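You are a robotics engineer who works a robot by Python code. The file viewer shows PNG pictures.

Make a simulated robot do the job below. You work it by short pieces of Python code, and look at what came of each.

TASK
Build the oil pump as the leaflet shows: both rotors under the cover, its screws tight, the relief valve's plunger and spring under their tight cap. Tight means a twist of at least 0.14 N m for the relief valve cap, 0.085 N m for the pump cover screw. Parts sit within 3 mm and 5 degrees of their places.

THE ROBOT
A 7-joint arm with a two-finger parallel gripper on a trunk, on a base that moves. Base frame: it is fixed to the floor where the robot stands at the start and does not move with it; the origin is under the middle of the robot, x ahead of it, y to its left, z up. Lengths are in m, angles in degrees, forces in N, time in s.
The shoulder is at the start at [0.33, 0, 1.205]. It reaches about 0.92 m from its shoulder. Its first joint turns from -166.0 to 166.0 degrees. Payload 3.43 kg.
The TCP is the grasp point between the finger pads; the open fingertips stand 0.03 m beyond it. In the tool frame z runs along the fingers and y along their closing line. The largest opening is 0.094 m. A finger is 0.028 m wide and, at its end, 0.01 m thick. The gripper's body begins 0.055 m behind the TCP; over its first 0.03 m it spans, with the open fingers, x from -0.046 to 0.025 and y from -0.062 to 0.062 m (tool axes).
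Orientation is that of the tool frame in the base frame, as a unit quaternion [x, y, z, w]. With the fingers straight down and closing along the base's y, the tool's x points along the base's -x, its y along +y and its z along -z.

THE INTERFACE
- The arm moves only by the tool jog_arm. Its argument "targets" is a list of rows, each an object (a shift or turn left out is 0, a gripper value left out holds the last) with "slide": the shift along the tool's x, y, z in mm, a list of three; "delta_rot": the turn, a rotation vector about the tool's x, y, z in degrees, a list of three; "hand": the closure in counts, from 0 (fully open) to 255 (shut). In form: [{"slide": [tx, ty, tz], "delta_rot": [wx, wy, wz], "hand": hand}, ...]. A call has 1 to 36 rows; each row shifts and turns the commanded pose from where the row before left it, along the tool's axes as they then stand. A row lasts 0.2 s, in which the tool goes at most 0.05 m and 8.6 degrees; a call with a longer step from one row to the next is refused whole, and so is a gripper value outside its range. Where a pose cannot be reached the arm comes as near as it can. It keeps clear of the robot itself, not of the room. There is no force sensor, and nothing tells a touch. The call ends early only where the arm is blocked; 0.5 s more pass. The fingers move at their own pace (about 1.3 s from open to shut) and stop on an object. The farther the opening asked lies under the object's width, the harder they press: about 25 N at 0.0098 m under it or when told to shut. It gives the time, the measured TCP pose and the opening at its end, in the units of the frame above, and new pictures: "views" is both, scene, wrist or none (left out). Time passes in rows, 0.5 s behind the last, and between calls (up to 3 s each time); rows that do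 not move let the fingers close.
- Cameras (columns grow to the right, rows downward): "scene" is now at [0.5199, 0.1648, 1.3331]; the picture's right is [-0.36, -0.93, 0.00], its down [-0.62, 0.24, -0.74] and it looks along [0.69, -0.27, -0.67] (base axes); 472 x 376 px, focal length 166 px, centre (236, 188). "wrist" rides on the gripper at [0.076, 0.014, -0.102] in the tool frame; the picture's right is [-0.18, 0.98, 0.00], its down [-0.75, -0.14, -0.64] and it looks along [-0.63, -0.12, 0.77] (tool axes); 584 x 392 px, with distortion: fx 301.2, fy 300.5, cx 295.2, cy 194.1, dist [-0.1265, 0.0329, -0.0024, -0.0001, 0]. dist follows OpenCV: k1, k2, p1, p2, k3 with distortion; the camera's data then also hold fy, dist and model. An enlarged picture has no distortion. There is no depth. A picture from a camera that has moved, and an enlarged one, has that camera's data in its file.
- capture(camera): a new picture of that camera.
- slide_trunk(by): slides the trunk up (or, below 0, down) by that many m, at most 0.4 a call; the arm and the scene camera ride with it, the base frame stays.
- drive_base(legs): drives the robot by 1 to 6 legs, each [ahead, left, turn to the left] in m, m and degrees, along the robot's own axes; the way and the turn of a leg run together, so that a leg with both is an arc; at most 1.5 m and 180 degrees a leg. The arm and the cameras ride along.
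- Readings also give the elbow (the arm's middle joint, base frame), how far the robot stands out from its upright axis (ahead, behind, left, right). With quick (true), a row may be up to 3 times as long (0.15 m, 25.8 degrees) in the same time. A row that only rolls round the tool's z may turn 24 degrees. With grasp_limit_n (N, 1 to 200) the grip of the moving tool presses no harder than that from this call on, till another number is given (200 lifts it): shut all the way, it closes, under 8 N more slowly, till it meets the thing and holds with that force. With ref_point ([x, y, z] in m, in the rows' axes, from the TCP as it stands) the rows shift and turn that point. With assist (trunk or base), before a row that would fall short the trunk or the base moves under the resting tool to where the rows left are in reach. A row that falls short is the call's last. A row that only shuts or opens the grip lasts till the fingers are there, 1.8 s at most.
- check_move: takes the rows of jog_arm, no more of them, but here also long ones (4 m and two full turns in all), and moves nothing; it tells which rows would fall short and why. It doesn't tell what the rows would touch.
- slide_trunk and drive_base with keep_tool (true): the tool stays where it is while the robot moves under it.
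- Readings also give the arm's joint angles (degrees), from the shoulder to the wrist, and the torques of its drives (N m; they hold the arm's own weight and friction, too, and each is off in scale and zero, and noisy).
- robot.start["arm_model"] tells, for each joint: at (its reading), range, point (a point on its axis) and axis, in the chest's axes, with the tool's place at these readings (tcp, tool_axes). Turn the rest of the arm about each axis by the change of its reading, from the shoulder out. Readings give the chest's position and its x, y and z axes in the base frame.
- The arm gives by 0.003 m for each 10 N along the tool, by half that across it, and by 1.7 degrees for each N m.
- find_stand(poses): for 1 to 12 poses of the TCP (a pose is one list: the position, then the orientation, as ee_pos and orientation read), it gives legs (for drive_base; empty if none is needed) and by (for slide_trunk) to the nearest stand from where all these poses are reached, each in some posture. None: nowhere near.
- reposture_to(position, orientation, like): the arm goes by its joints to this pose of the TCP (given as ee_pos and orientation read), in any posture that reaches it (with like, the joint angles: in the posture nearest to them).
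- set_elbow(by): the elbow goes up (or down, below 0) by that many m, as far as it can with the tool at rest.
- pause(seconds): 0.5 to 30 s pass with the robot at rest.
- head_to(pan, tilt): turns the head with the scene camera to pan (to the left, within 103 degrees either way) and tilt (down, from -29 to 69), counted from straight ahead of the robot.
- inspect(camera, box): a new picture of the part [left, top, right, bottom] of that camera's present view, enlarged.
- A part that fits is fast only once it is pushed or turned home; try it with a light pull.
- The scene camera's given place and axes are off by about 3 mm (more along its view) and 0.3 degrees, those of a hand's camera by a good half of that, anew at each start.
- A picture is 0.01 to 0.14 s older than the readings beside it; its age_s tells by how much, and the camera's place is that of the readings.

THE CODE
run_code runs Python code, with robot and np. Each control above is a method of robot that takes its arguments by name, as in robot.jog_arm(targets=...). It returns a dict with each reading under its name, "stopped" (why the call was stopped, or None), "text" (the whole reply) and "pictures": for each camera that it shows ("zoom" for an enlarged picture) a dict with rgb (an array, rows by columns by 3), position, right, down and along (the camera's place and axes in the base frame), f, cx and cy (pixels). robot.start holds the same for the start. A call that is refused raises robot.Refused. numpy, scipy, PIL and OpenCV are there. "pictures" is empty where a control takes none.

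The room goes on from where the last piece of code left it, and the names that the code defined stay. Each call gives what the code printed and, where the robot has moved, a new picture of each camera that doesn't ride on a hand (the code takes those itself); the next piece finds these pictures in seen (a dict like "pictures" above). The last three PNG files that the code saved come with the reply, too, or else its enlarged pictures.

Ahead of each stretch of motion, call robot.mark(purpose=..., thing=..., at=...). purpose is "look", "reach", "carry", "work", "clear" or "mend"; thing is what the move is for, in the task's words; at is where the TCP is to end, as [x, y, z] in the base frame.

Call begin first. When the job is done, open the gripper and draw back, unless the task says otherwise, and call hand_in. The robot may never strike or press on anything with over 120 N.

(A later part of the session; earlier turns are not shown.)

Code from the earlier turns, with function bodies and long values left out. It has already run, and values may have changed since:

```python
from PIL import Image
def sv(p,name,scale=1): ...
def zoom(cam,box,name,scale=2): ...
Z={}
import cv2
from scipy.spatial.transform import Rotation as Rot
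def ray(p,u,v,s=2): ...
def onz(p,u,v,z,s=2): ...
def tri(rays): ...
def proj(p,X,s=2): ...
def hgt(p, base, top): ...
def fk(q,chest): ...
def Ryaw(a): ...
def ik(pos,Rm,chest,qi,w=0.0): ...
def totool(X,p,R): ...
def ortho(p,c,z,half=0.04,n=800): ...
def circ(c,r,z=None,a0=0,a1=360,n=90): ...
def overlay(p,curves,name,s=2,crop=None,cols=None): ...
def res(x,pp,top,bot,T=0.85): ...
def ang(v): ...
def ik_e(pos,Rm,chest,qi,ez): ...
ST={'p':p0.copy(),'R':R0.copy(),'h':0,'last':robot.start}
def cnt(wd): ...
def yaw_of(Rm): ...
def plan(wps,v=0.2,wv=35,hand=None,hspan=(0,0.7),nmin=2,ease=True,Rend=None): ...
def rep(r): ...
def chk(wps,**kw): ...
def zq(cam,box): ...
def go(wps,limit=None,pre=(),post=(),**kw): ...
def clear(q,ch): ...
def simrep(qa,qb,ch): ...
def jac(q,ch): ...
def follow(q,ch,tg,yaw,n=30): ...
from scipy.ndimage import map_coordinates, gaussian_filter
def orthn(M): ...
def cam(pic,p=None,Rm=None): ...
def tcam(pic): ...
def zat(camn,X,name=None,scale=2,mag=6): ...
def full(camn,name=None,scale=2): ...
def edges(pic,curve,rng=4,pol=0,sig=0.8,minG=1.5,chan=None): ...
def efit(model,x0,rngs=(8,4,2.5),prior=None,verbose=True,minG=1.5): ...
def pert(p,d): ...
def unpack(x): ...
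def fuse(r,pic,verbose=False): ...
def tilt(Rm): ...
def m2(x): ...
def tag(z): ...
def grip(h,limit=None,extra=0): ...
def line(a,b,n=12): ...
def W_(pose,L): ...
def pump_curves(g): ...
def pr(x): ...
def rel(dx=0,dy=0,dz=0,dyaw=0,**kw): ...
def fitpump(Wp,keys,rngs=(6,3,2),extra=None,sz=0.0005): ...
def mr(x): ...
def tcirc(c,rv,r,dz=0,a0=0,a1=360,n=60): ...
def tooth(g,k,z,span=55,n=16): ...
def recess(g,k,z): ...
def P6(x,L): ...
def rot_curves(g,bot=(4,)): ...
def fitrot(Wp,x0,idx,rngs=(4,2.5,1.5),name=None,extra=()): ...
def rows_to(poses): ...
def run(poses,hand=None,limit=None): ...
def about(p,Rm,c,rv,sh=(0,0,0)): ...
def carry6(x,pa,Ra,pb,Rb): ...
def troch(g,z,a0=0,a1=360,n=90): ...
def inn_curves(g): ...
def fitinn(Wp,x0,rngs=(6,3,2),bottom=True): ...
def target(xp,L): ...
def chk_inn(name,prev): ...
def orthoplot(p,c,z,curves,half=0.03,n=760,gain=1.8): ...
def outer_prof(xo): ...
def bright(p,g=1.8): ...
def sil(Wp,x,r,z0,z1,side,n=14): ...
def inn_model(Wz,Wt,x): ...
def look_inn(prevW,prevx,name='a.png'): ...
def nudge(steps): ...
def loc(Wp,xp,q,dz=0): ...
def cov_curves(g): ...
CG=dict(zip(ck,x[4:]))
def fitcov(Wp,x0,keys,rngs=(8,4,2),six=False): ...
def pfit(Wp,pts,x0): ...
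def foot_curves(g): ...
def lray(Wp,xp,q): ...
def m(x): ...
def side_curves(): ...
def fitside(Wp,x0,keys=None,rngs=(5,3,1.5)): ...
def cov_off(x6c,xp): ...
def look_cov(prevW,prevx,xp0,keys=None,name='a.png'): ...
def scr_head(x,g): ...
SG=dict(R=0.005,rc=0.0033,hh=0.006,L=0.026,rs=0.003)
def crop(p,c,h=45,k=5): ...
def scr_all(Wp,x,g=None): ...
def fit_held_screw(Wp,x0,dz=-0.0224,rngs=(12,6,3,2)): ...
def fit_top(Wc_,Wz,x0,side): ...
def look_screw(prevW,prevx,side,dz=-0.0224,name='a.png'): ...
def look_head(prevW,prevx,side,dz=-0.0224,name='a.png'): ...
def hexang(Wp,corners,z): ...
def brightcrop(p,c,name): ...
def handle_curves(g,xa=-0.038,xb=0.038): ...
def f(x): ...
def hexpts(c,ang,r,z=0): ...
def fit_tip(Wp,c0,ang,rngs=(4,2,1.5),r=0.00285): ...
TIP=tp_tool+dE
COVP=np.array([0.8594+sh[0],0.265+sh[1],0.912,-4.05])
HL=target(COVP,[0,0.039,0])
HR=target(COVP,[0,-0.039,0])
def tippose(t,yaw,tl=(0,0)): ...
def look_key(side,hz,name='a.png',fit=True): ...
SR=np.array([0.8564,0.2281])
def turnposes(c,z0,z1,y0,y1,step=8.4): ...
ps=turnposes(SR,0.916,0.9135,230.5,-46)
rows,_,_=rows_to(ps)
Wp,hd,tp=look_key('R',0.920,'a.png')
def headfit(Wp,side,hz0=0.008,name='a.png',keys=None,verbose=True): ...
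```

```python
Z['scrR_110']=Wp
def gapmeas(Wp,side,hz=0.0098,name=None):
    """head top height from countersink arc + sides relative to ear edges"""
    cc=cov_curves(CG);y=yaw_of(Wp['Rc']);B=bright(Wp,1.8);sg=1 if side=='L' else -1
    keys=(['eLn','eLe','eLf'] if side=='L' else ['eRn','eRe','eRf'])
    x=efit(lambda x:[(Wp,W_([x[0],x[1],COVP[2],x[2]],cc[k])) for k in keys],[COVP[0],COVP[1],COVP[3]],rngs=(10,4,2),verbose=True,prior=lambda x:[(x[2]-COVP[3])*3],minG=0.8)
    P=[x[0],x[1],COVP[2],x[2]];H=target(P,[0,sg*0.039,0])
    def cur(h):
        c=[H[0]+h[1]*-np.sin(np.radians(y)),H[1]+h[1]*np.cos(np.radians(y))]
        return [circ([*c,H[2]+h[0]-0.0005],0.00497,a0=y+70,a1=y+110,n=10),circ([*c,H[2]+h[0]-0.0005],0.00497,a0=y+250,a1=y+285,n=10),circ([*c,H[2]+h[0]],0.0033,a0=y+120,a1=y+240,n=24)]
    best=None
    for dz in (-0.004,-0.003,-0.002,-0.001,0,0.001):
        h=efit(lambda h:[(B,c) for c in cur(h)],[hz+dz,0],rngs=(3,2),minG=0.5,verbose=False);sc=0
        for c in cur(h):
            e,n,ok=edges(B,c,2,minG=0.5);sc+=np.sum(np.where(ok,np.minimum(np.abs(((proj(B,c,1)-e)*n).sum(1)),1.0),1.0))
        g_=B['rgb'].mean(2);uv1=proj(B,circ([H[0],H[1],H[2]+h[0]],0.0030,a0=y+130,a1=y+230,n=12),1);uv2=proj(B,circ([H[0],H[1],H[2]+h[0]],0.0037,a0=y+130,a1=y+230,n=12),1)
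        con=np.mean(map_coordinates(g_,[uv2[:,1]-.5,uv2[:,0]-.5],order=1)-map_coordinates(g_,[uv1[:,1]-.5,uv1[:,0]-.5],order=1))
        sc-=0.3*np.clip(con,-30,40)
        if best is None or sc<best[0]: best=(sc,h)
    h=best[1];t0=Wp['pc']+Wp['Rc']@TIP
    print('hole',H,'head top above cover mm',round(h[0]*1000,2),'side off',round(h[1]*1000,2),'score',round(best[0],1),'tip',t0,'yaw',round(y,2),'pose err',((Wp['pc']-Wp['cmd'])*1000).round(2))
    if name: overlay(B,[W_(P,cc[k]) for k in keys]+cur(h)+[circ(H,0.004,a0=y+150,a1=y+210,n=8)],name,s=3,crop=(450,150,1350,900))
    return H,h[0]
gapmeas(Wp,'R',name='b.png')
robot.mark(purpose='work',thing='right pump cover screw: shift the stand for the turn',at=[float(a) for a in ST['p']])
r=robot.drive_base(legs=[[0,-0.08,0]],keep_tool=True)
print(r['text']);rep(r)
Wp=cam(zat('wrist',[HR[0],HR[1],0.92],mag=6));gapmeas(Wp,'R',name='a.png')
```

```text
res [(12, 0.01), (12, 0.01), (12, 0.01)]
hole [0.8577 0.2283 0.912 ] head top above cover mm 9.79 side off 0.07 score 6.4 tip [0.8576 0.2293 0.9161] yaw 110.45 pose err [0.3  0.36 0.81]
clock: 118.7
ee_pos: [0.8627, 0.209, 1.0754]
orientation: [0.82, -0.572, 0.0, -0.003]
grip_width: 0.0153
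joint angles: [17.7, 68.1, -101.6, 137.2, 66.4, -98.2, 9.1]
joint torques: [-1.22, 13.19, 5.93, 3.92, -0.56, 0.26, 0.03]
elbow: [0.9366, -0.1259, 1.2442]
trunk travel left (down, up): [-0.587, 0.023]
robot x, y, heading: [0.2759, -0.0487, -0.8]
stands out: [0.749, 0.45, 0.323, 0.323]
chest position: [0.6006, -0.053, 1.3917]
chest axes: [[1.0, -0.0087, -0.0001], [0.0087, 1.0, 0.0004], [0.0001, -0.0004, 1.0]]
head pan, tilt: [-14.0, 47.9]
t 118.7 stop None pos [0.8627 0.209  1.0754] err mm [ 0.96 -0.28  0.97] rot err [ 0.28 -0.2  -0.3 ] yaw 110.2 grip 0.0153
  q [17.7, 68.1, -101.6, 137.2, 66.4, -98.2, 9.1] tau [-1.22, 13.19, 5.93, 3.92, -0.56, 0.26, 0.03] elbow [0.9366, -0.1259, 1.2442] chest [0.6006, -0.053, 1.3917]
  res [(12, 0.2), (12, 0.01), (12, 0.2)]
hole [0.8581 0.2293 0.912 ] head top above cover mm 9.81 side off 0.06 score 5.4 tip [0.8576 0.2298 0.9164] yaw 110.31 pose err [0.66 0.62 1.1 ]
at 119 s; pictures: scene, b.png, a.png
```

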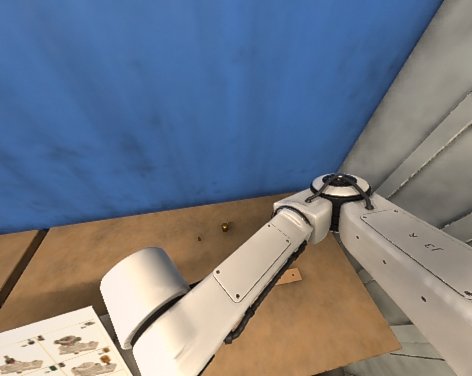

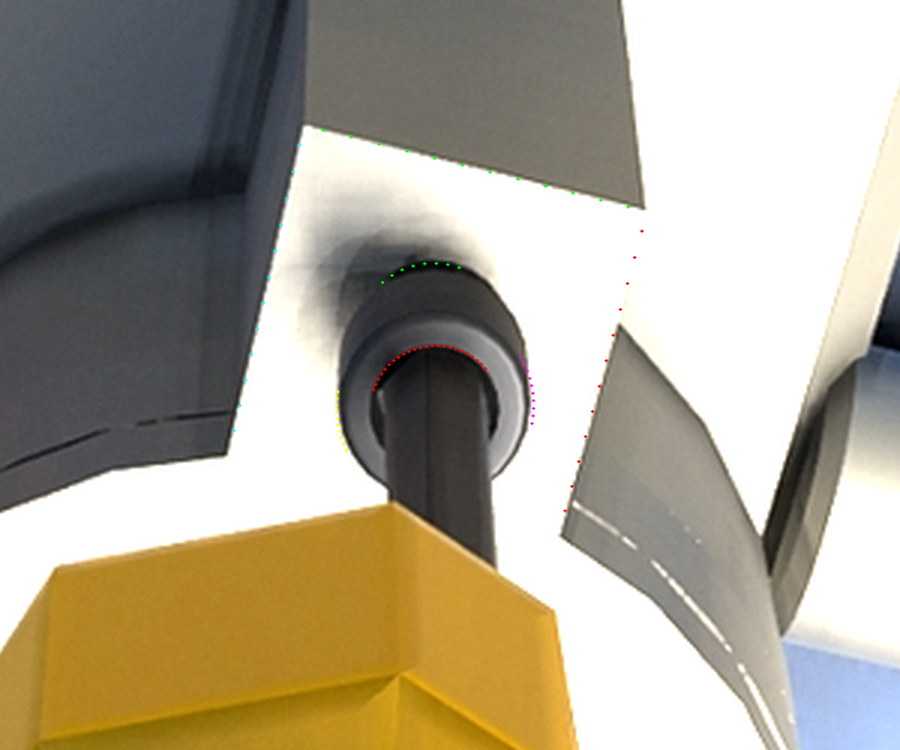

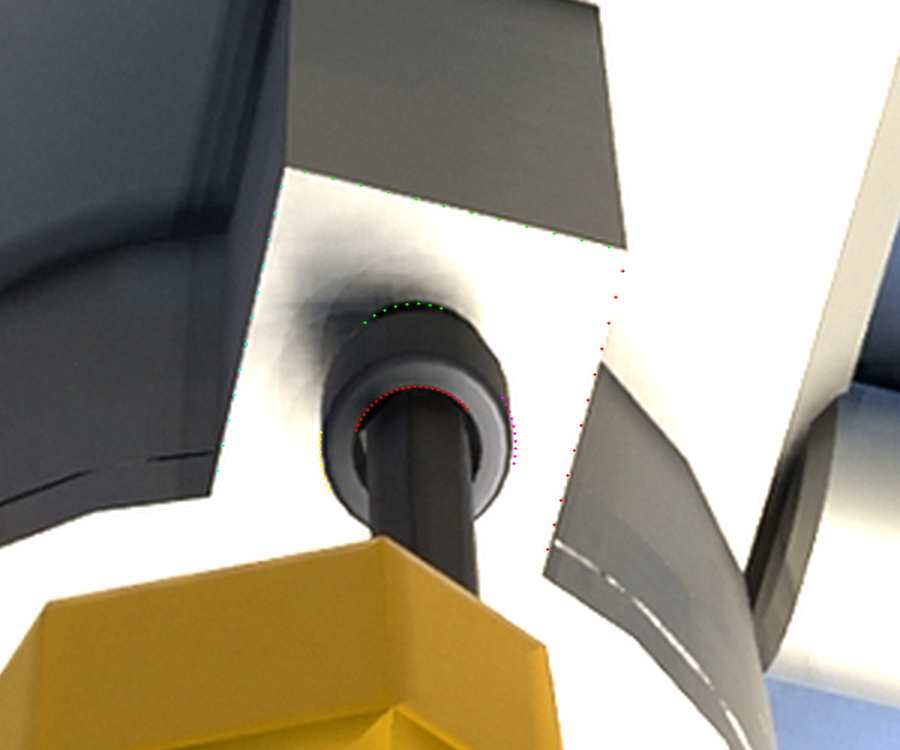

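```python
print(r["joints allow a turn about the tool's z of"] if "joints allow a turn about the tool's z of" in r else None)
ps=turnposes(SR,0.9152,0.9145,110.5,-39.5)
rows,_,_=rows_to(ps)
c=robot.check_move(targets=rows)['text'];print(c)
if 'short' not in c:
    robot.mark(purpose='work',thing='right pump cover screw: turn clockwise with the hex key',at=[float(a) for a in ps[-1][0]])
    r=run(ps)
    Wp=cam(zat('wrist',[HR[0],HR[1],0.92],mag=6));Z['scrR_m40']=Wp;gapmeas(Wp,'R',name='a.png');sv(Wp,'b.png',2)
    print(r["joints allow a turn about the tool's z of"])
```

```text
None
every row is in reach
t 122.7 stop None pos [0.8431 0.2406 1.075 ] err mm [ 0.73 -1.13  1.27] rot err [-0.11  0.04 -0.27] yaw -39.77 grip 0.0153
  q [11.4, 65.9, -99.4, 135.0, 66.3, -100.6, 162.8] tau [-2.0, 14.79, 8.15, 4.88, -1.33, 0.89, 0.14] elbow [0.9378, -0.0857, 1.232] chest [0.6003, -0.0534, 1.3915]
  res [(12, 0.05), (8, 0.06), (6, 0.11)]
hole [0.8571 0.2279 0.912 ] head top above cover mm 9.37 side off 0.0 score 2.7 tip [0.857  0.2274 0.9158] yaw -39.86 pose err [ 0.66 -0.54  1.26]
[10.0, -350.0]
at 123 s; pictures: scene, a.png, b.png
```

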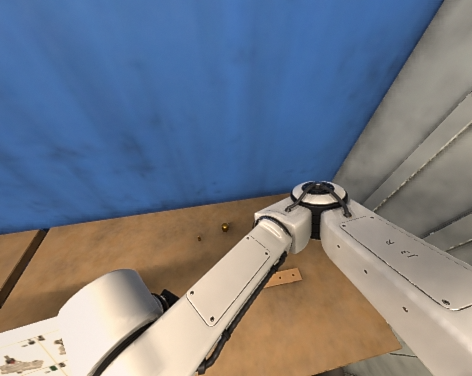

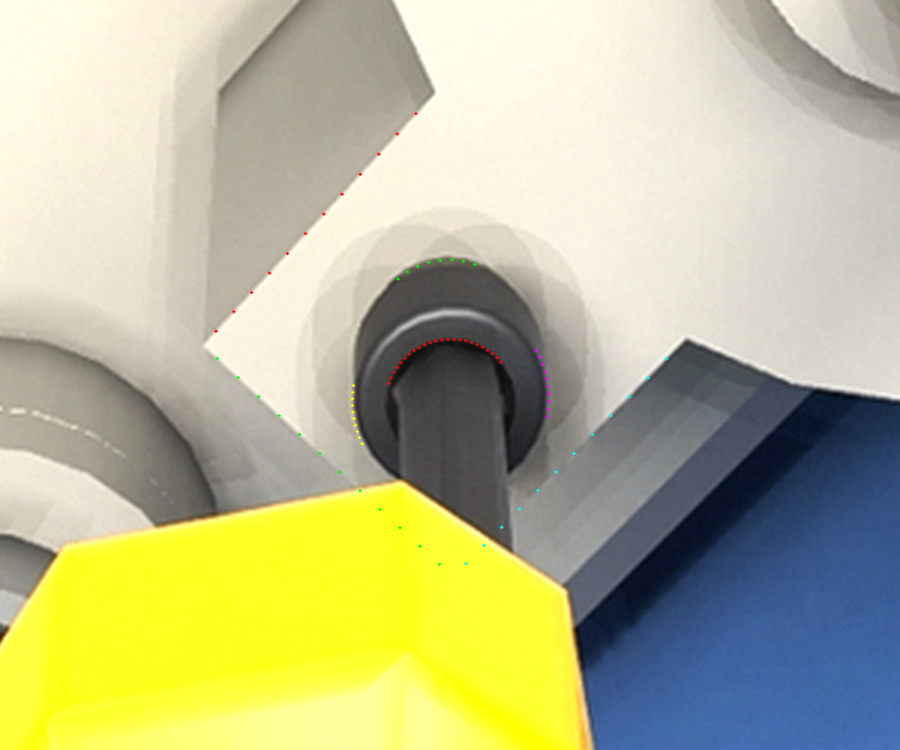

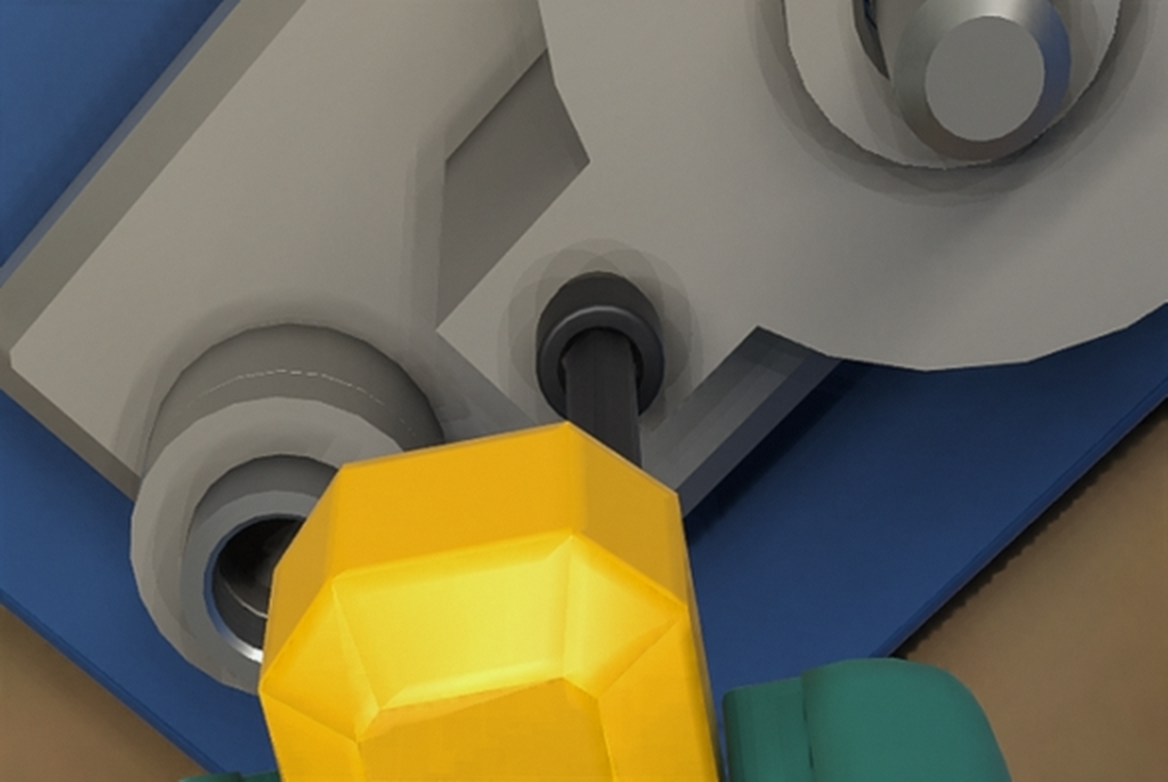

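```python
pp=ST['p'].copy()
TIP=np.array([-0.0188,-0.0016,0.1573])
SR=np.array([0.8574,0.2283])
def ctip(): return ST['p']+ST['R']@TIP
def rollseq(y0,y1,step=21.0):
    d=abs(y1-y0);n=1
    while True:
        w=np.minimum(np.minimum(np.arange(1,n+1),np.arange(n,0,-1))/3.0,1.0)
        if d*w.max()/w.sum()<=step: break
        n+=1
    return list(y0+(y1-y0)*np.cumsum(w)/w.sum())
def runref(items,limit=None,hand=None,ref=None):
    ref=TIP if ref is None else np.array(ref)
    t=ST['p']+ST['R']@ref;Rm=ST['R'].copy();rows=[];yw=ST['yaw']
    for tn,yn in items:
        tn=t if tn is None else np.array(tn,float);Rn=Ryaw(yn);row={}
        s=Rm.T@(tn-t)*1000;d=np.degrees(Rot.from_matrix(Rm.T@Rn).as_rotvec())
        if np.abs(s).max()>1e-6: row['slide']=[float(a) for a in s]
        if np.abs(d).max()>1e-6: row['delta_rot']=[0.0 if abs(a)<1e-7 else float(a) for a in d]
        rows.append(row);t=tn;Rm=Rn;yw=yn
    if hand is not None: rows[0]['hand']=int(hand)
    a={} if limit is None else {'grasp_limit_n':limit}
    assert len(rows)<=36,len(rows)
    r=robot.jog_arm(targets=rows,ref_point=[float(x) for x in ref],**a)
    if r['stopped']:
        print(r['text']);ST['p']=np.array(r['ee_pos']);ST['R']=Rot.from_quat(r['orientation']).as_matrix();y=yaw_of(ST['R']);ST['yaw']=y+360*np.round((yw-y)/360)
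    else:
        ST['p']=t-Rm@ref;ST['R']=Rm;ST['yaw']=yw
    rep(r);return r
print(ctip(),ST['yaw'])
t=ctip();y0=ST['yaw']
items=[([t[0],t[1],t[2]+0.004],y0),([SR[0],SR[1],0.9236],y0)]+[(None,y) for y in rollseq(y0,y0+301.5)]
print(len(items),np.round(np.diff([y0]+[i[1] for i in items]),1))
robot.mark(purpose='work',thing='right pump cover screw: wind the hex key back for the next stroke',at=[float(a) for a in tippose([*SR,0.9236],y0+301.5)[0]])
try:
    r=runref(items)
    Wp,hd,tp=look_key('R',0.9214,'a.png');gapmeas(Wp,'R',name='b.png')
except robot.Refused as e: print('refused',e)
```

```text
[0.8559 0.2285 0.9164] -39.5
19 [ 0.   0.   6.7 13.4 20.1 20.1 20.1 20.1 20.1 20.1 20.1 20.1 20.1 20.1 20.1 20.1 20.1 13.4  6.7]
refused row 4 steps farther than a row can; nothing moved
at 123 s; pictures: scene
```

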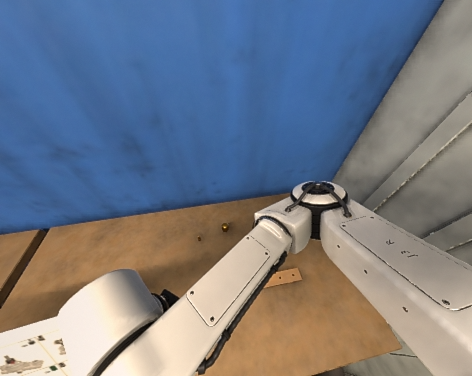

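```python
def runref(items,limit=None,hand=None,ref=None,quick=False):
    ref=TIP if ref is None else np.array(ref)
    t=ST['p']+ST['R']@ref;Rm=ST['R'].copy();rows=[];yw=ST['yaw']
    for tn,yn in items:
        tn=t if tn is None else np.array(tn,float);Rn=Ryaw(yn);row={}
        s=Rm.T@(tn-t)*1000;d=np.degrees(Rot.from_matrix(Rm.T@Rn).as_rotvec())
        if np.abs(s).max()>1e-6: row['slide']=[float(a) for a in s]
        if np.abs(d).max()>1e-6: row['delta_rot']=[0.0 if abs(a)<1e-7 else float(a) for a in d]
        rows.append(row);t=tn;Rm=Rn;yw=yn
    if hand is not None: rows[0]['hand']=int(hand)
    a={} if limit is None else {'grasp_limit_n':limit}
    if quick: a['quick']=True
    if np.abs(ref).max()>0: a['ref_point']=[float(x) for x in ref]
    assert len(rows)<=36,len(rows)
    r=robot.jog_arm(targets=rows,**a)
    if r['stopped']:
        print(r['text']);ST['p']=np.array(r['ee_pos']);ST['R']=Rot.from_quat(r['orientation']).as_matrix();y=yaw_of(ST['R']);ST['yaw']=y+360*np.round((yw-y)/360)
    else:
        ST['p']=t-Rm@ref;ST['R']=Rm;ST['yaw']=yw
    rep(r);return r
t=ctip();y0=ST['yaw']
items=[([t[0],t[1],t[2]+0.004],y0),([SR[0],SR[1],0.9238],y0),(None,y0)]+[(None,y) for y in rollseq(y0,y0+301.5,17)]
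r=runref(items,quick=True)
Wp,hd,tp=look_key('R',0.9214,'a.png');gapmeas(Wp,'R',name='b.png')
```

```text
t 127.9 stop None pos [0.8606 0.2473 1.0821] err mm [-1.    0.61  1.  ] rot err [ 0.32 -0.02 -0.11] yaw -98.11 grip 0.0153
  q [3.4, 99.5, -115.9, 133.1, 78.7, -64.5, -132.1] tau [-0.29, 16.75, 7.06, 0.93, -1.29, 0.31, 0.04] elbow [0.9706, -0.045, 1.4318] chest [0.6014, -0.0537, 1.3896]
pose [0.8614 0.2475 1.0826] tilt [ 0.2857 -0.0685 -0.0001] err [-0.16  0.81  1.54] yaw -98.21
head [0.8572 0.2271] score 30.9 tip [0.8574 0.2299 0.9253] head-tip mm [-0.1814 -2.8472 -3.8503]
  res [(11, 0.03), (6, 0.21), (12, 0.05)]
hole [0.8573 0.2274 0.912 ] head top above cover mm 9.37 side off -0.03 score 27.2 tip [0.8574 0.2299 0.9253] yaw -98.21 pose err [-0.16  0.81  1.54]
at 128 s; pictures: scene, a.png, b.png
```

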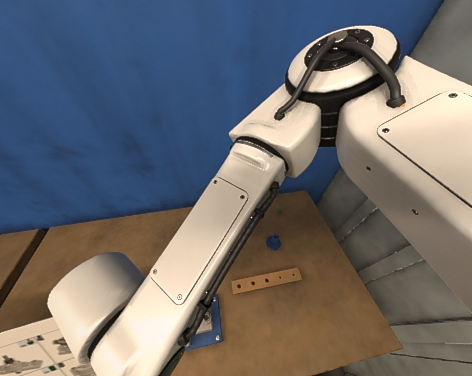

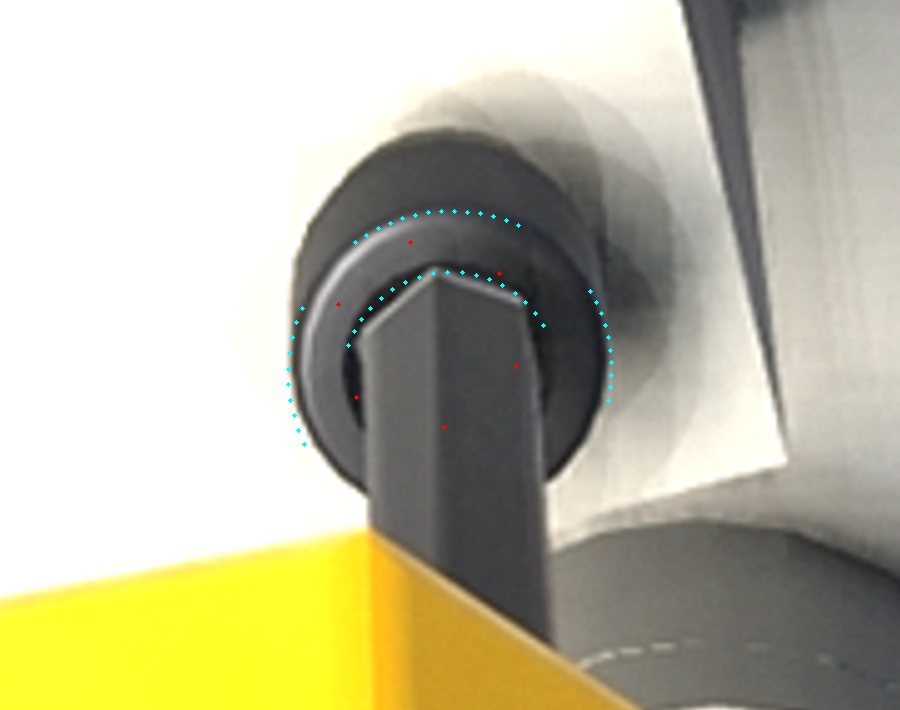

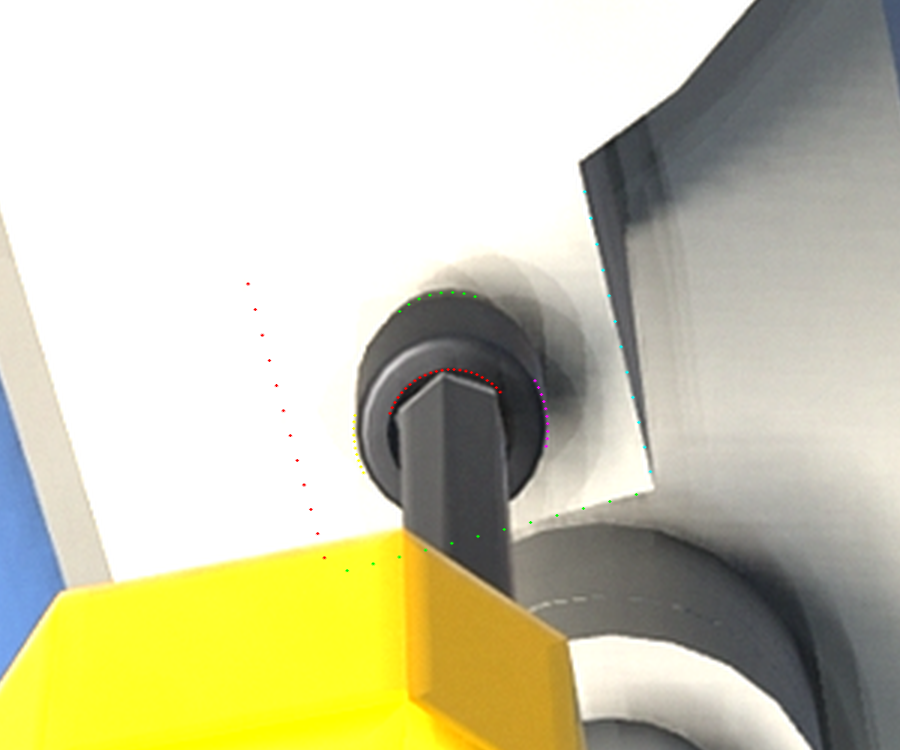

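```python
HND=np.array([-0.018,0,0.0])
def keycurves(Wp,tl,dang=0):
    """tl: tip in tool frame -> curves in world"""
    Rc=Wp['Rc'];pc=Wp['pc'];ax=(HND-tl);ax/=np.linalg.norm(ax)
    def cor(a,r=0.00285): a=np.radians(a+dang);return tl+r*np.array([np.cos(a),np.sin(a),0])
    Wd=lambda L:pc+np.atleast_2d(L)@Rc.T
    c0,c1,c2=cor(0),cor(60),cor(-60)
    cs=[line(c0+ax*0.003,c0+ax*0.020,10),line(c1+ax*0.003,c1+ax*0.020,10),line(c2+ax*0.003,c2+ax*0.016,10),line(c0*.85+c1*.15,c0*.15+c1*.85,8),line(c0*.85+c2*.15,c0*.15+c2*.85,8)]
    return [Wd(c) for c in cs]
def fittip(Wp,t0=None,span=0.0012,verbose=False):
    B=bright(Wp,1.8);t0=TIP if t0 is None else t0;best=None
    for dx in np.arange(-span,span+1e-6,0.0004):
        for dy in np.arange(-span,span+1e-6,0.0004):
            tl=t0+[dx,dy,0];sc=0
            for k,c in enumerate(keycurves(Wp,tl)):
                uv=proj(B,c,1);t=np.gradient(uv,axis=0);t/=np.linalg.norm(t,axis=1)[:,None];n=np.stack([t[:,1],-t[:,0]],1)
                g=B.setdefault('g',gaussian_filter(B['rgb'].mean(2),0.8))
                a=map_coordinates(g,[(uv+n*1.2)[:,1]-.5,(uv+n*1.2)[:,0]-.5],order=1)-map_coordinates(g,[(uv-n*1.2)[:,1]-.5,(uv-n*1.2)[:,0]-.5],order=1)
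                sc+=np.mean(np.sqrt(np.minimum(np.abs(a),25)))
            if best is None or sc>best[0]: best=(sc,tl)
    x=efit(lambda x:[(B,c) for c in keycurves(Wp,np.array([x[0],x[1],t0[2]]))],best[1][:2],rngs=(2,1.5),minG=0.5,verbose=verbose)
    return np.array([x[0],x[1],t0[2]]),best[0]
def look2(side,hz,name='a.png',Wp=None,tip=True):
    global TIPM
    H=HL if side=='L' else HR
    if Wp is None: Wp=cam(zat('wrist',[H[0],H[1],0.92],mag=6))
    y=yaw_of(Wp['Rc']);B=bright(Wp,1.8)
    tl,s_=fittip(Wp,TIPM) if tip else (TIPM,0)
    t0=Wp['pc']+Wp['Rc']@tl
    def cur(x): return [circ([x[0],x[1],hz-0.0005],0.0049,a0=y+70,a1=y+110,n=10),circ([x[0],x[1],hz-0.0005],0.0049,a0=y+250,a1=y+285,n=10),circ([x[0],x[1],hz-0.006+0.0003],0.0049,a0=y+125,a1=y+155,n=8),circ([x[0],x[1],hz-0.006+0.0003],0.0049,a0=y+205,a1=y+235,n=8),circ([x[0],x[1],hz],0.0033,a0=y+110,a1=y+240,n=18)]
    best=None
    for dx in (-0.0008,0,0.0008):
      for dy in (-0.0008,0,0.0008):
        x=efit(lambda x:[(B,c) for c in cur(x)],H[:2]+[dx,dy],rngs=(4,2),minG=0.5,verbose=False);sc=0
        for c in cur(x):
            e,n,ok=edges(B,c,2,minG=0.5);sc+=np.sum(np.where(ok,np.minimum(np.abs(((proj(B,c,1)-e)*n).sum(1)),1.0),1.0))
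        if best is None or sc<best[0]: best=(sc,x)
    x=best[1];d=(np.r_[x,hz]-t0)*1000
    print('err',((Wp['pc']-ST['p'])*1000).round(2),'tilt',tilt(Wp['Rc']).round(2),'yaw',round(y,2),'tipL',(tl*1000).round(2),'s',round(s_,1),'head',x,'sc',round(best[0],1),'tip',t0,'head-tip',d.round(2),'cmdtip-head',((ST['p']+ST['R']@tl-np.r_[x,hz])*1000).round(2))
    im=np.array(Image.fromarray(B['rgb']).resize((584*5,392*5),Image.BICUBIC))
    for cu,col in [(np.vstack(cur(x)),(0,255,255)),(np.vstack(keycurves(Wp,tl)),(255,0,0))]:
        for u,v in proj(B,cu,5): cv2.circle(im,(int(u),int(v)),2,col,-1)
    u,v=proj(B,np.r_[x,hz],5)[0].astype(int);Image.fromarray(im[max(v-300,0):v+250,max(u-330,0):u+330]).save(name)
    return Wp,np.r_[x,hz],tl,d
TIPM=TIP.copy()
Wp,hd,tl,d=look2('R',0.9214)
```

```text
err [-0.16  0.81  1.54] tilt [ 0.29 -0.07 -0.  ] yaw -98.21 tipL [-19.53  -1.04 157.3 ] s 22.3 head [0.8573 0.2275] sc 23.9 tip [0.8578 0.2291 0.9252] head-tip [-0.51 -1.59 -3.85] cmdtip-head [ 0.56 -0.02  2.4 ]
at 128 s; pictures: a.png
```

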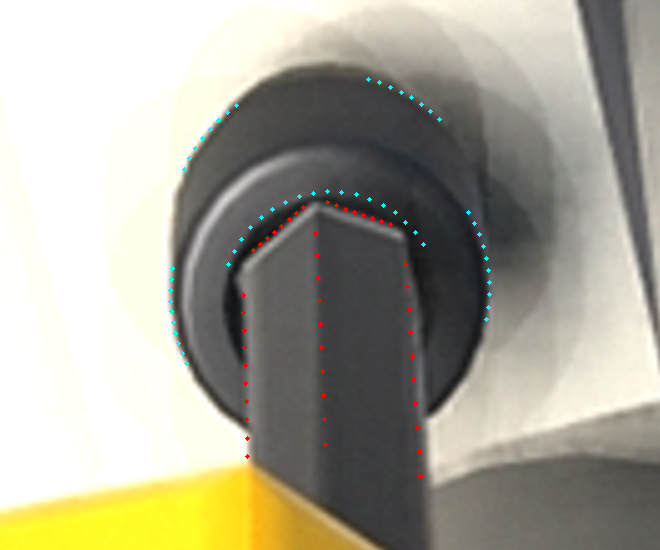

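```python
TIPM=tl.copy();TIP=tl.copy()
ZB=0.001
def approach(side,hz,hd,d,k=0.6):
    t=ctip();e=(hd-d*1e-3)-t   # actual tip - cmd tip
    tg=hd[:2]-k*e[:2];y=ST['yaw']
    return runref([([tg[0],tg[1],hz+0.0008-ZB],y),([tg[0],tg[1],hz-0.0013-ZB],y)])
robot.mark(purpose='work',thing='hex key into the right cover screw',at=[float(a) for a in tippose([*SR,0.9195],ST['yaw'])[0]])
r=approach('R',0.9214,hd,d)
Wp,hd,tl,d=look2('R',0.9214)
```

```text
t 128.6 stop None pos [0.8609 0.2479 1.0785] err mm [-0.17  2.15  2.1 ] rot err [ 0.32 -0.02 -0.11] yaw -98.11 grip 0.0153
  q [3.4, 99.1, -116.4, 132.9, 78.1, -64.4, -132.1] tau [-1.06, 16.83, 7.89, 0.76, -1.16, 0.25, 0.0] elbow [0.9732, -0.0459, 1.4328] chest [0.6014, -0.0537, 1.3896]
err [0.63 1.46 2.39] tilt [ 0.29 -0.03  0.  ] yaw -98.26 tipL [-19.54  -1.03 157.3 ] s 21.2 head [0.857  0.2283] sc 23.2 tip [0.858  0.2288 0.9214] head-tip [-0.98 -0.56  0.01] cmdtip-head [ 0.35 -1.72 -2.3 ]
at 129 s; pictures: scene, a.png
```

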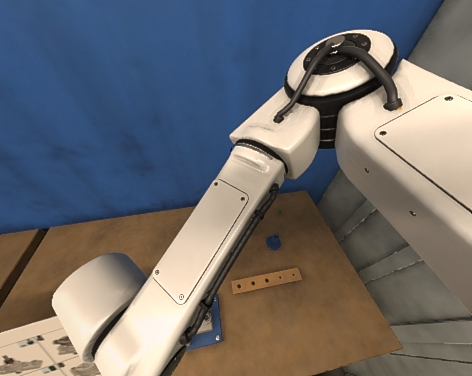

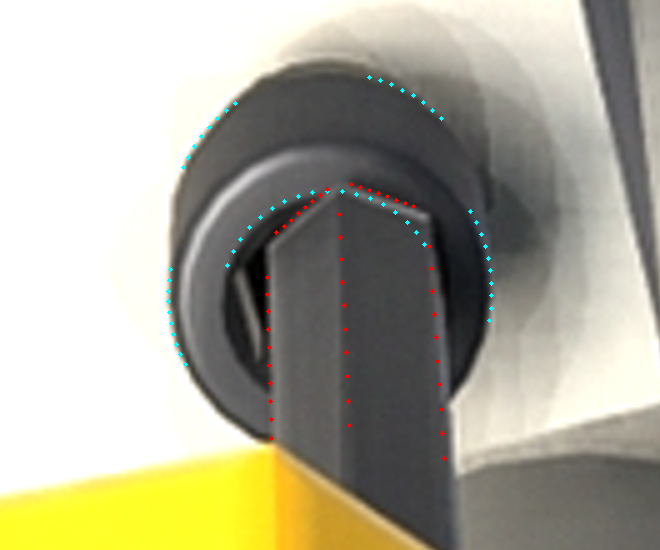

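```python
def slidein(d,dz=-0.0005,k=1.0):
    t=ctip();y=ST['yaw'];s=np.array([d[0],d[1],0])*1e-3*k
    return runref([(t+s*0.6,y),(t+s+[0,0,dz],y)])
r=slidein(d,-0.0007)
Wp,hd,tl,d=look2('R',0.9214)
```

```text
t 129.2 stop None pos [0.8608 0.2447 1.0776] err mm [ 0.7  -0.49  1.9 ] rot err [ 0.4  -0.11 -0.19] yaw -98.19 grip 0.0153
  q [3.4, 99.0, -116.4, 133.1, 77.9, -64.4, -131.9] tau [-1.27, 16.51, 8.16, 0.94, -1.34, 0.16, 0.11] elbow [0.9705, -0.0468, 1.4308] chest [0.6014, -0.0537, 1.3896]
err [0.81 1.01 2.67] tilt [ 0.36 -0.06 -0.  ] yaw -98.23 tipL [-19.54  -1.03 157.3 ] s 22.2 head [0.8571 0.228 ] sc 19.4 tip [0.8572 0.228  0.921 ] head-tip [-0.16 -0.04  0.45] cmdtip-head [-0.73 -1.97 -3.  ]
at 129 s; pictures: scene, a.png
```

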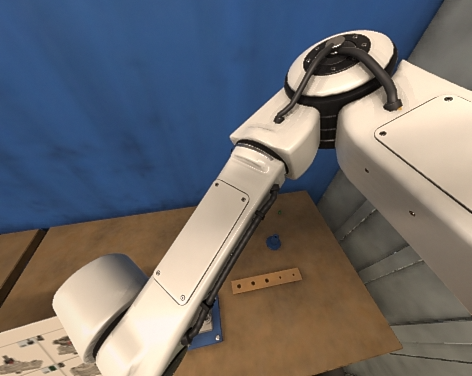

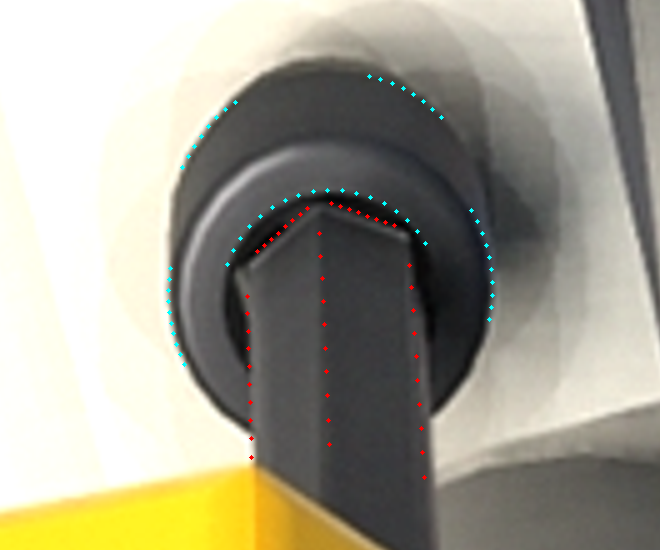

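```python
t=ctip();y=ST['yaw'];print(t)
r=runref([(t+[0,0,-0.0018],y),(t+[0.0002,0.0004,-0.0036],y)])
Wp,hd,tl,d=look2('R',0.9214,tip=False)
```

```text
[0.8563 0.226  0.9184]
t 129.8 stop None pos [0.8601 0.2444 1.0749] err mm [-0.2  -1.19  2.8 ] rot err [ 0.32 -0.02 -0.11] yaw -98.11 grip 0.0153
  q [3.4, 98.6, -116.8, 133.0, 77.3, -64.4, -131.8] tau [-1.08, 16.06, 7.07, 1.0, -1.0, 0.16, 0.05] elbow [0.9698, -0.0451, 1.43] chest [0.6014, -0.0537, 1.3896]
err [0.67 0.16 3.32] tilt [ 0.3  -0.01  0.  ] yaw -98.21 tipL [-19.53  -1.04 157.3 ] s 0 head [0.8572 0.2274] sc 17.7 tip [0.8572 0.2274 0.918 ] head-tip [0.05 0.05 3.37] cmdtip-head [-0.66 -1.04 -6.6 ]
at 130 s; pictures: scene, a.png
```

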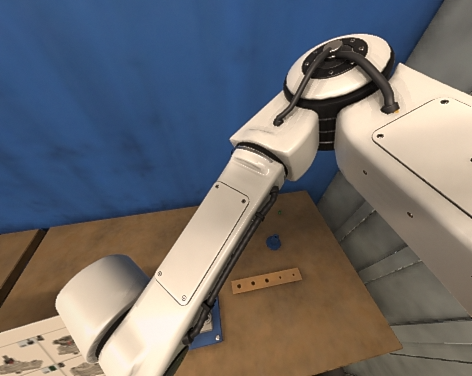

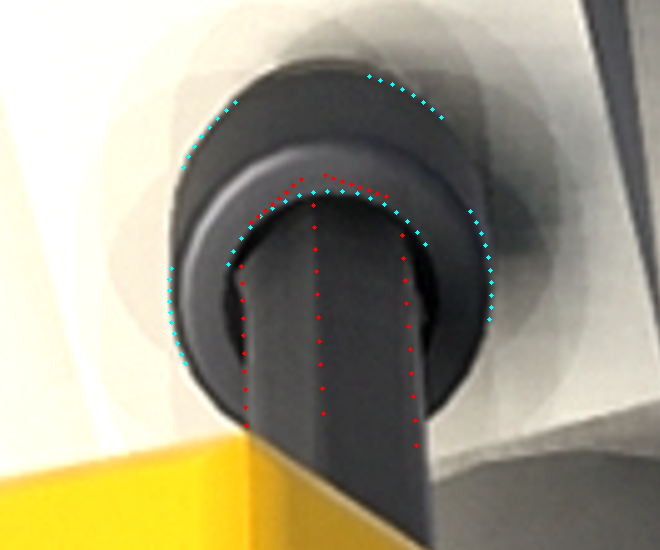

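```python
def stroke(C,y1,z1,step=15,quick=True,limit=None):
    t=ctip();ys=rollseq(ST['yaw'],y1,step);n=len(ys);it=[]
    for k,y in enumerate(ys):
        a=min(1,(k+1)/5);b=(k+1)/n
        it.append(([t[0]+(C[0]-t[0])*a,t[1]+(C[1]-t[1])*a,t[2]+(z1-t[2])*b],y))
    return runref(it,quick=quick,limit=limit)
SR=np.array([0.8570,0.2278])
robot.mark(purpose='work',thing='right pump cover screw: turn clockwise with the hex key',at=[float(a) for a in tippose([*SR,0.915],-40)[0]])
r=stroke(SR,-40,0.9148)
Wp=cam(zat('wrist',[HR[0],HR[1],0.92],mag=6));gapmeas(Wp,'R',hz=0.0095,name='b.png');_=look2('R',0.9206,Wp=Wp,tip=False)
```

```text
t 135.1 stop None pos [0.8433 0.2408 1.0751] err mm [ 0.59 -0.35  3.  ] rot err [-0.03  0.25 -0.13] yaw -40.13 grip 0.0153
  q [11.8, 62.3, -97.5, 134.8, 65.1, -104.0, 161.3] tau [-1.16, 14.31, 7.49, 3.19, -1.48, 0.58, 0.08] elbow [0.9281, -0.0878, 1.2144] chest [0.6003, -0.0536, 1.3903]
  res [(12, 0.08), (8, 0.07), (7, 0.02)]
hole [0.8562 0.228  0.912 ] head top above cover mm 8.54 side off 0.03 score 1.8 tip [0.8567 0.2277 0.917 ] yaw -40.1 pose err [ 0.38 -0.22  2.22]
err [ 0.38 -0.22  2.22] tilt [0.05 0.22 0.  ] yaw -40.1 tipL [-19.53  -1.04 157.3 ] s 0 head [0.8561 0.228 ] sc 14.2 tip [0.8567 0.2277 0.917 ] head-tip [-0.6   0.31  3.65] cmdtip-head [ 0.86 -0.22 -5.8 ]
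at 135 s; pictures: scene, b.png, a.png
```

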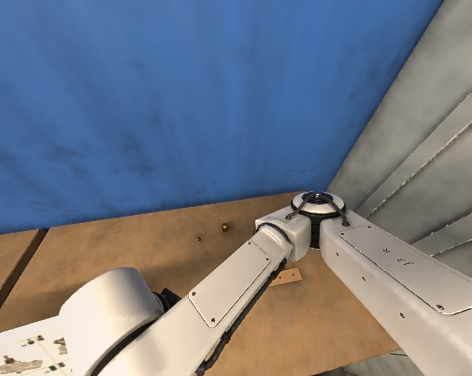

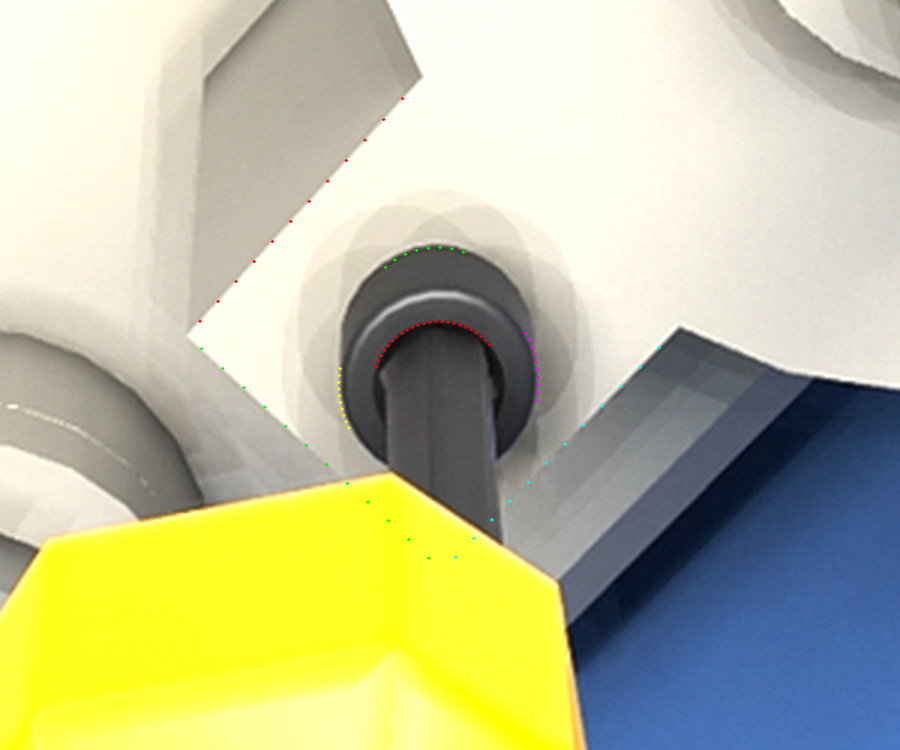

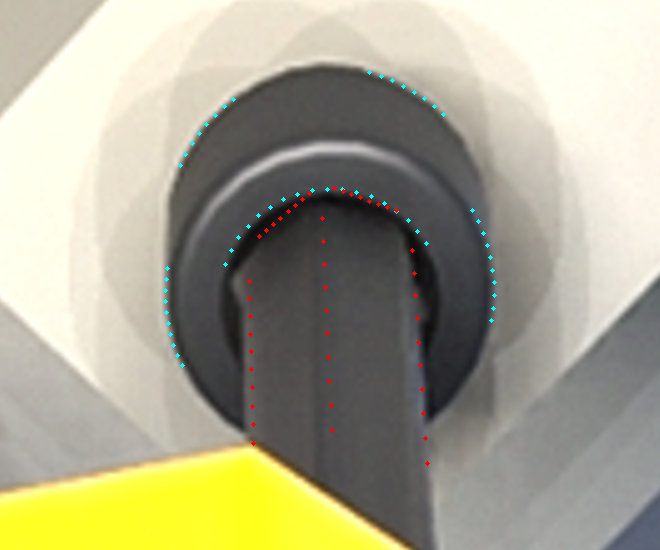

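```python
def wb_items(C,hz,dy,off=(-0.7,-2.0),zc=-0.0028,step=17,zl=0.0018):
    t=ctip();y0=ST['yaw'];ys=rollseq(y0,y0+dy,step);n=len(ys);tg=np.array(C[:2])+np.array(off)*1e-3
    it=[([t[0],t[1],(t[2]+hz+zl)/2+0.001],y0),([t[0],t[1],hz+zl],y0)]
    for k,y in enumerate(ys):
        b=(k+1)/n;it.append(([t[0]+(tg[0]-t[0])*b,t[1]+(tg[1]-t[1])*b,hz+zl-0.001*b],y))
    if zc is not None: it+=[([tg[0],tg[1],hz+(zl-0.001+zc)/2],ys[-1]),([tg[0],tg[1],hz+zc],ys[-1])]
    return it
def chkref(items,ref=None):
    ref=TIP if ref is None else ref
    ps=[];t=ST['p']+ST['R']@ref
    for tn,y in items:
        t=t if tn is None else np.array(tn);ps.append((t-Ryaw(y)@ref,Ryaw(y)))
    return robot.check_move(targets=rows_to(ps)[0])['text']
for dy in (301.5,361.5): print(dy,chkref(wb_items(SR,0.92054,dy)))
```

```text
301.5 every row is in reach
361.5 would fall short: row 25, 26, 27, 28 (row 25: the arm would meet the robot's body; short by 0.001 m and 4.0 degrees; another posture of the arm reaches the last pose; with assist the robot looks for a place from which the rows are in reach)
at 135 s; pictures: scene
```

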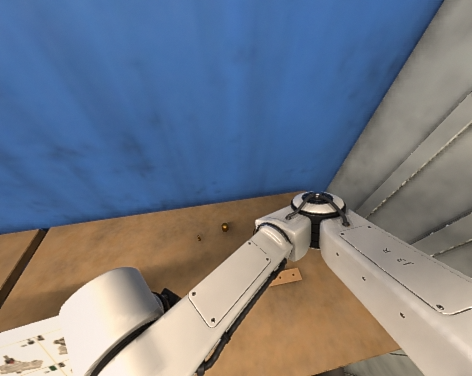

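```python
hz=0.92054
it=wb_items(SR,hz,301.5,off=(-0.5,-1.7))
robot.mark(purpose='work',thing='right pump cover screw: wind the hex key back and into the socket',at=[float(a) for a in tippose(it[-1][0],it[-1][1])[0]])
r=runref(it,quick=True)
Wp,hd,tl,d=look2('R',hz)
```

```text
t 140.3 stop None pos [0.8598 0.2439 1.0778] err mm [-0.62 -1.37  2.76] rot err [ 0.32 -0.02 -0.1 ] yaw -98.6 grip 0.0153
  q [4.1, 97.5, -116.5, 133.3, 76.4, -65.5, -131.3] tau [-1.2, 17.31, 7.62, 1.39, -1.07, 0.17, 0.09] elbow [0.9715, -0.0494, 1.4248] chest [0.5999, -0.0534, 1.3955]
err [-0.65 -1.27  3.31] tilt [ 0.38 -0.12 -0.  ] yaw -98.68 tipL [-19.12  -1.05 157.3 ] s 21.0 head [0.8566 0.228 ] sc 14.0 tip [0.8562 0.2263 0.9209] head-tip [ 0.49  1.7  -0.38] cmdtip-head [-0.09 -1.5  -2.8 ]
at 140 s; pictures: scene, a.png
```

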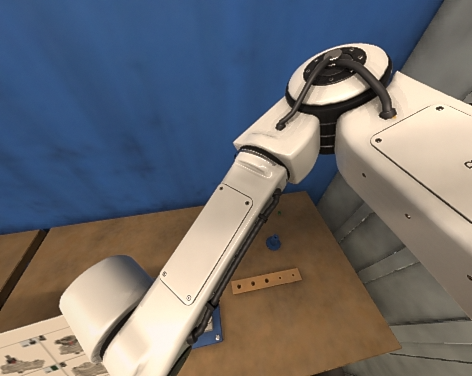

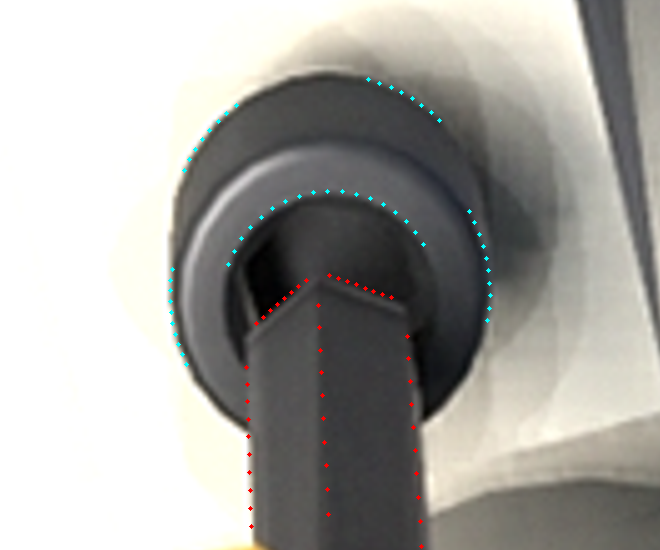

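```python
def seek(side,hz,d,n=4):
    for i in range(n):
        off=np.hypot(d[0],d[1])
        if off<0.5 and d[2]>0.25: return d,True
        dz=-(max(0.8-d[2],0.2))*1e-3 if i==0 else -0.0004
        slidein(d,dz)
        Wp,hd,tl,d=look2(side,hz)
    return d,(np.hypot(d[0],d[1])<0.5 and d[2]>0.25)
TIPM=tl.copy()
d,ok=seek('R',hz,d,n=2);print(ok)
```

```text
t 141.0 stop None pos [0.8599 0.2456 1.0775] err mm [-1.01 -1.36  3.64] rot err [ 0.32 -0.02 -0.26] yaw -98.76 grip 0.0153
  q [3.8, 97.3, -116.4, 132.9, 76.6, -65.5, -131.5] tau [-1.03, 16.66, 7.91, 1.02, -1.29, 0.29, 0.08] elbow [0.9699, -0.0453, 1.4282] chest [0.5999, -0.0535, 1.3954]
err [-0.93 -0.9   4.06] tilt [ 0.36 -0.05  0.  ] yaw -98.74 tipL [-17.71  -0.97 157.3 ] s 19.7 head [0.8558 0.2276] sc 18.3 tip [0.8565 0.2297 0.9205] head-tip [-0.65 -2.06  0.03] cmdtip-head [ 1.51  1.96 -3.98]
t 141.8 stop None pos [0.8605 0.2445 1.0758] err mm [ 0.24 -0.4   2.34] rot err [ 0.65 -0.05 -0.17] yaw -98.67 grip 0.0153
  q [4.3, 97.2, -116.6, 133.3, 75.9, -65.3, -131.3] tau [-0.18, 16.58, 6.25, 1.27, -0.85, 0.14, 0.1] elbow [0.9691, -0.0506, 1.4229] chest [0.5998, -0.0533, 1.3955]
err [-0.35 -0.52  3.66] tilt [ 0.74 -0.11  0.  ] yaw -98.75 tipL [-18.24  -1.01 157.3 ] s 22.1 head [0.8563 0.228 ] sc 16.6 tip [0.8565 0.2285 0.9196] head-tip [-0.17 -0.5   0.95] cmdtip-head [ 0.28 -1.02 -4.38]
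False
at 142 s; pictures: scene, a.png
```

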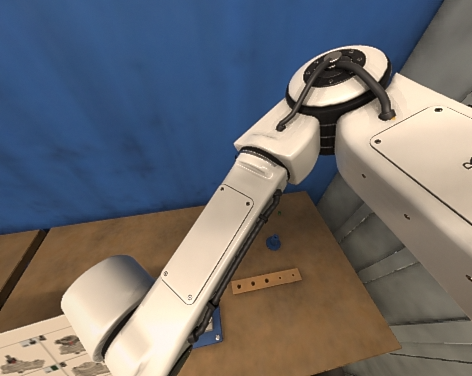

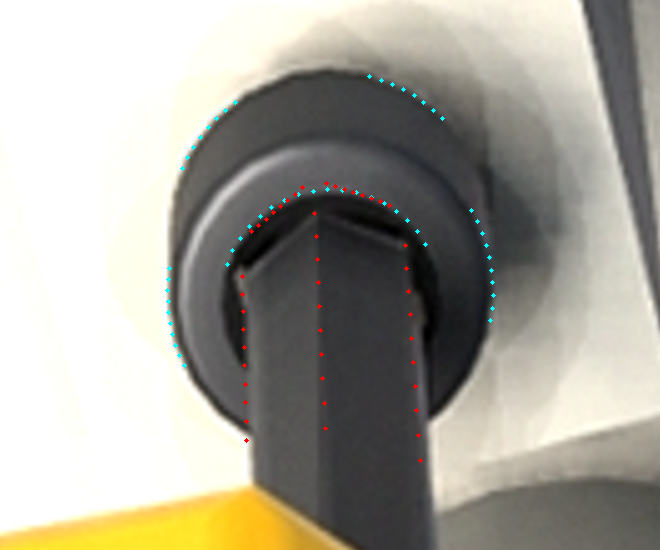

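```python
def seek(side,hz,d,n=4):
    for i in range(n):
        off=np.hypot(d[0],d[1])
        if off<0.55 and d[2]>0.25: return d,True
        dz=-(max(0.8-d[2],0.2))*1e-3 if i==0 else -0.0004
        slidein(d,dz)
        Wp,hd,tl,d=look2(side,hz,tip=False)
    return d,(np.hypot(d[0],d[1])<0.55 and d[2]>0.25)
def sink(side,hz,d,depth=3.6):
    t=ctip();y=ST['yaw'];s=(depth-d[2])*1e-3
    runref([(t+[0,0,-s/2],y),(t+[0,0,-s],y)])
    return look2(side,hz,tip=False)
TIPM=np.array([-0.01912,-0.00105,0.1573])
Wp,hd,tl,d=sink('R',hz,d)
```

```text
t 142.3 stop None pos [0.8605 0.2449 1.0747] err mm [ 0.24 -0.    3.9 ] rot err [ 0.88 -0.15 -0.26] yaw -98.76 grip 0.0153
  q [4.4, 96.9, -116.9, 133.4, 75.3, -65.2, -131.1] tau [-0.82, 16.23, 6.52, 1.37, -0.9, -0.19, 0.06] elbow [0.9694, -0.0529, 1.4217] chest [0.5999, -0.0534, 1.3954]
err [-0.33 -0.7   4.34] tilt [ 0.89 -0.12  0.  ] yaw -98.77 tipL [-19.12  -1.05 157.3 ] s 0 head [0.8564 0.2281] sc 16.1 tip [0.8563 0.2279 0.9176] head-tip [0.05 0.16 2.97] cmdtip-head [ 0.04 -1.91 -7.04]
at 142 s; pictures: scene, a.png
```

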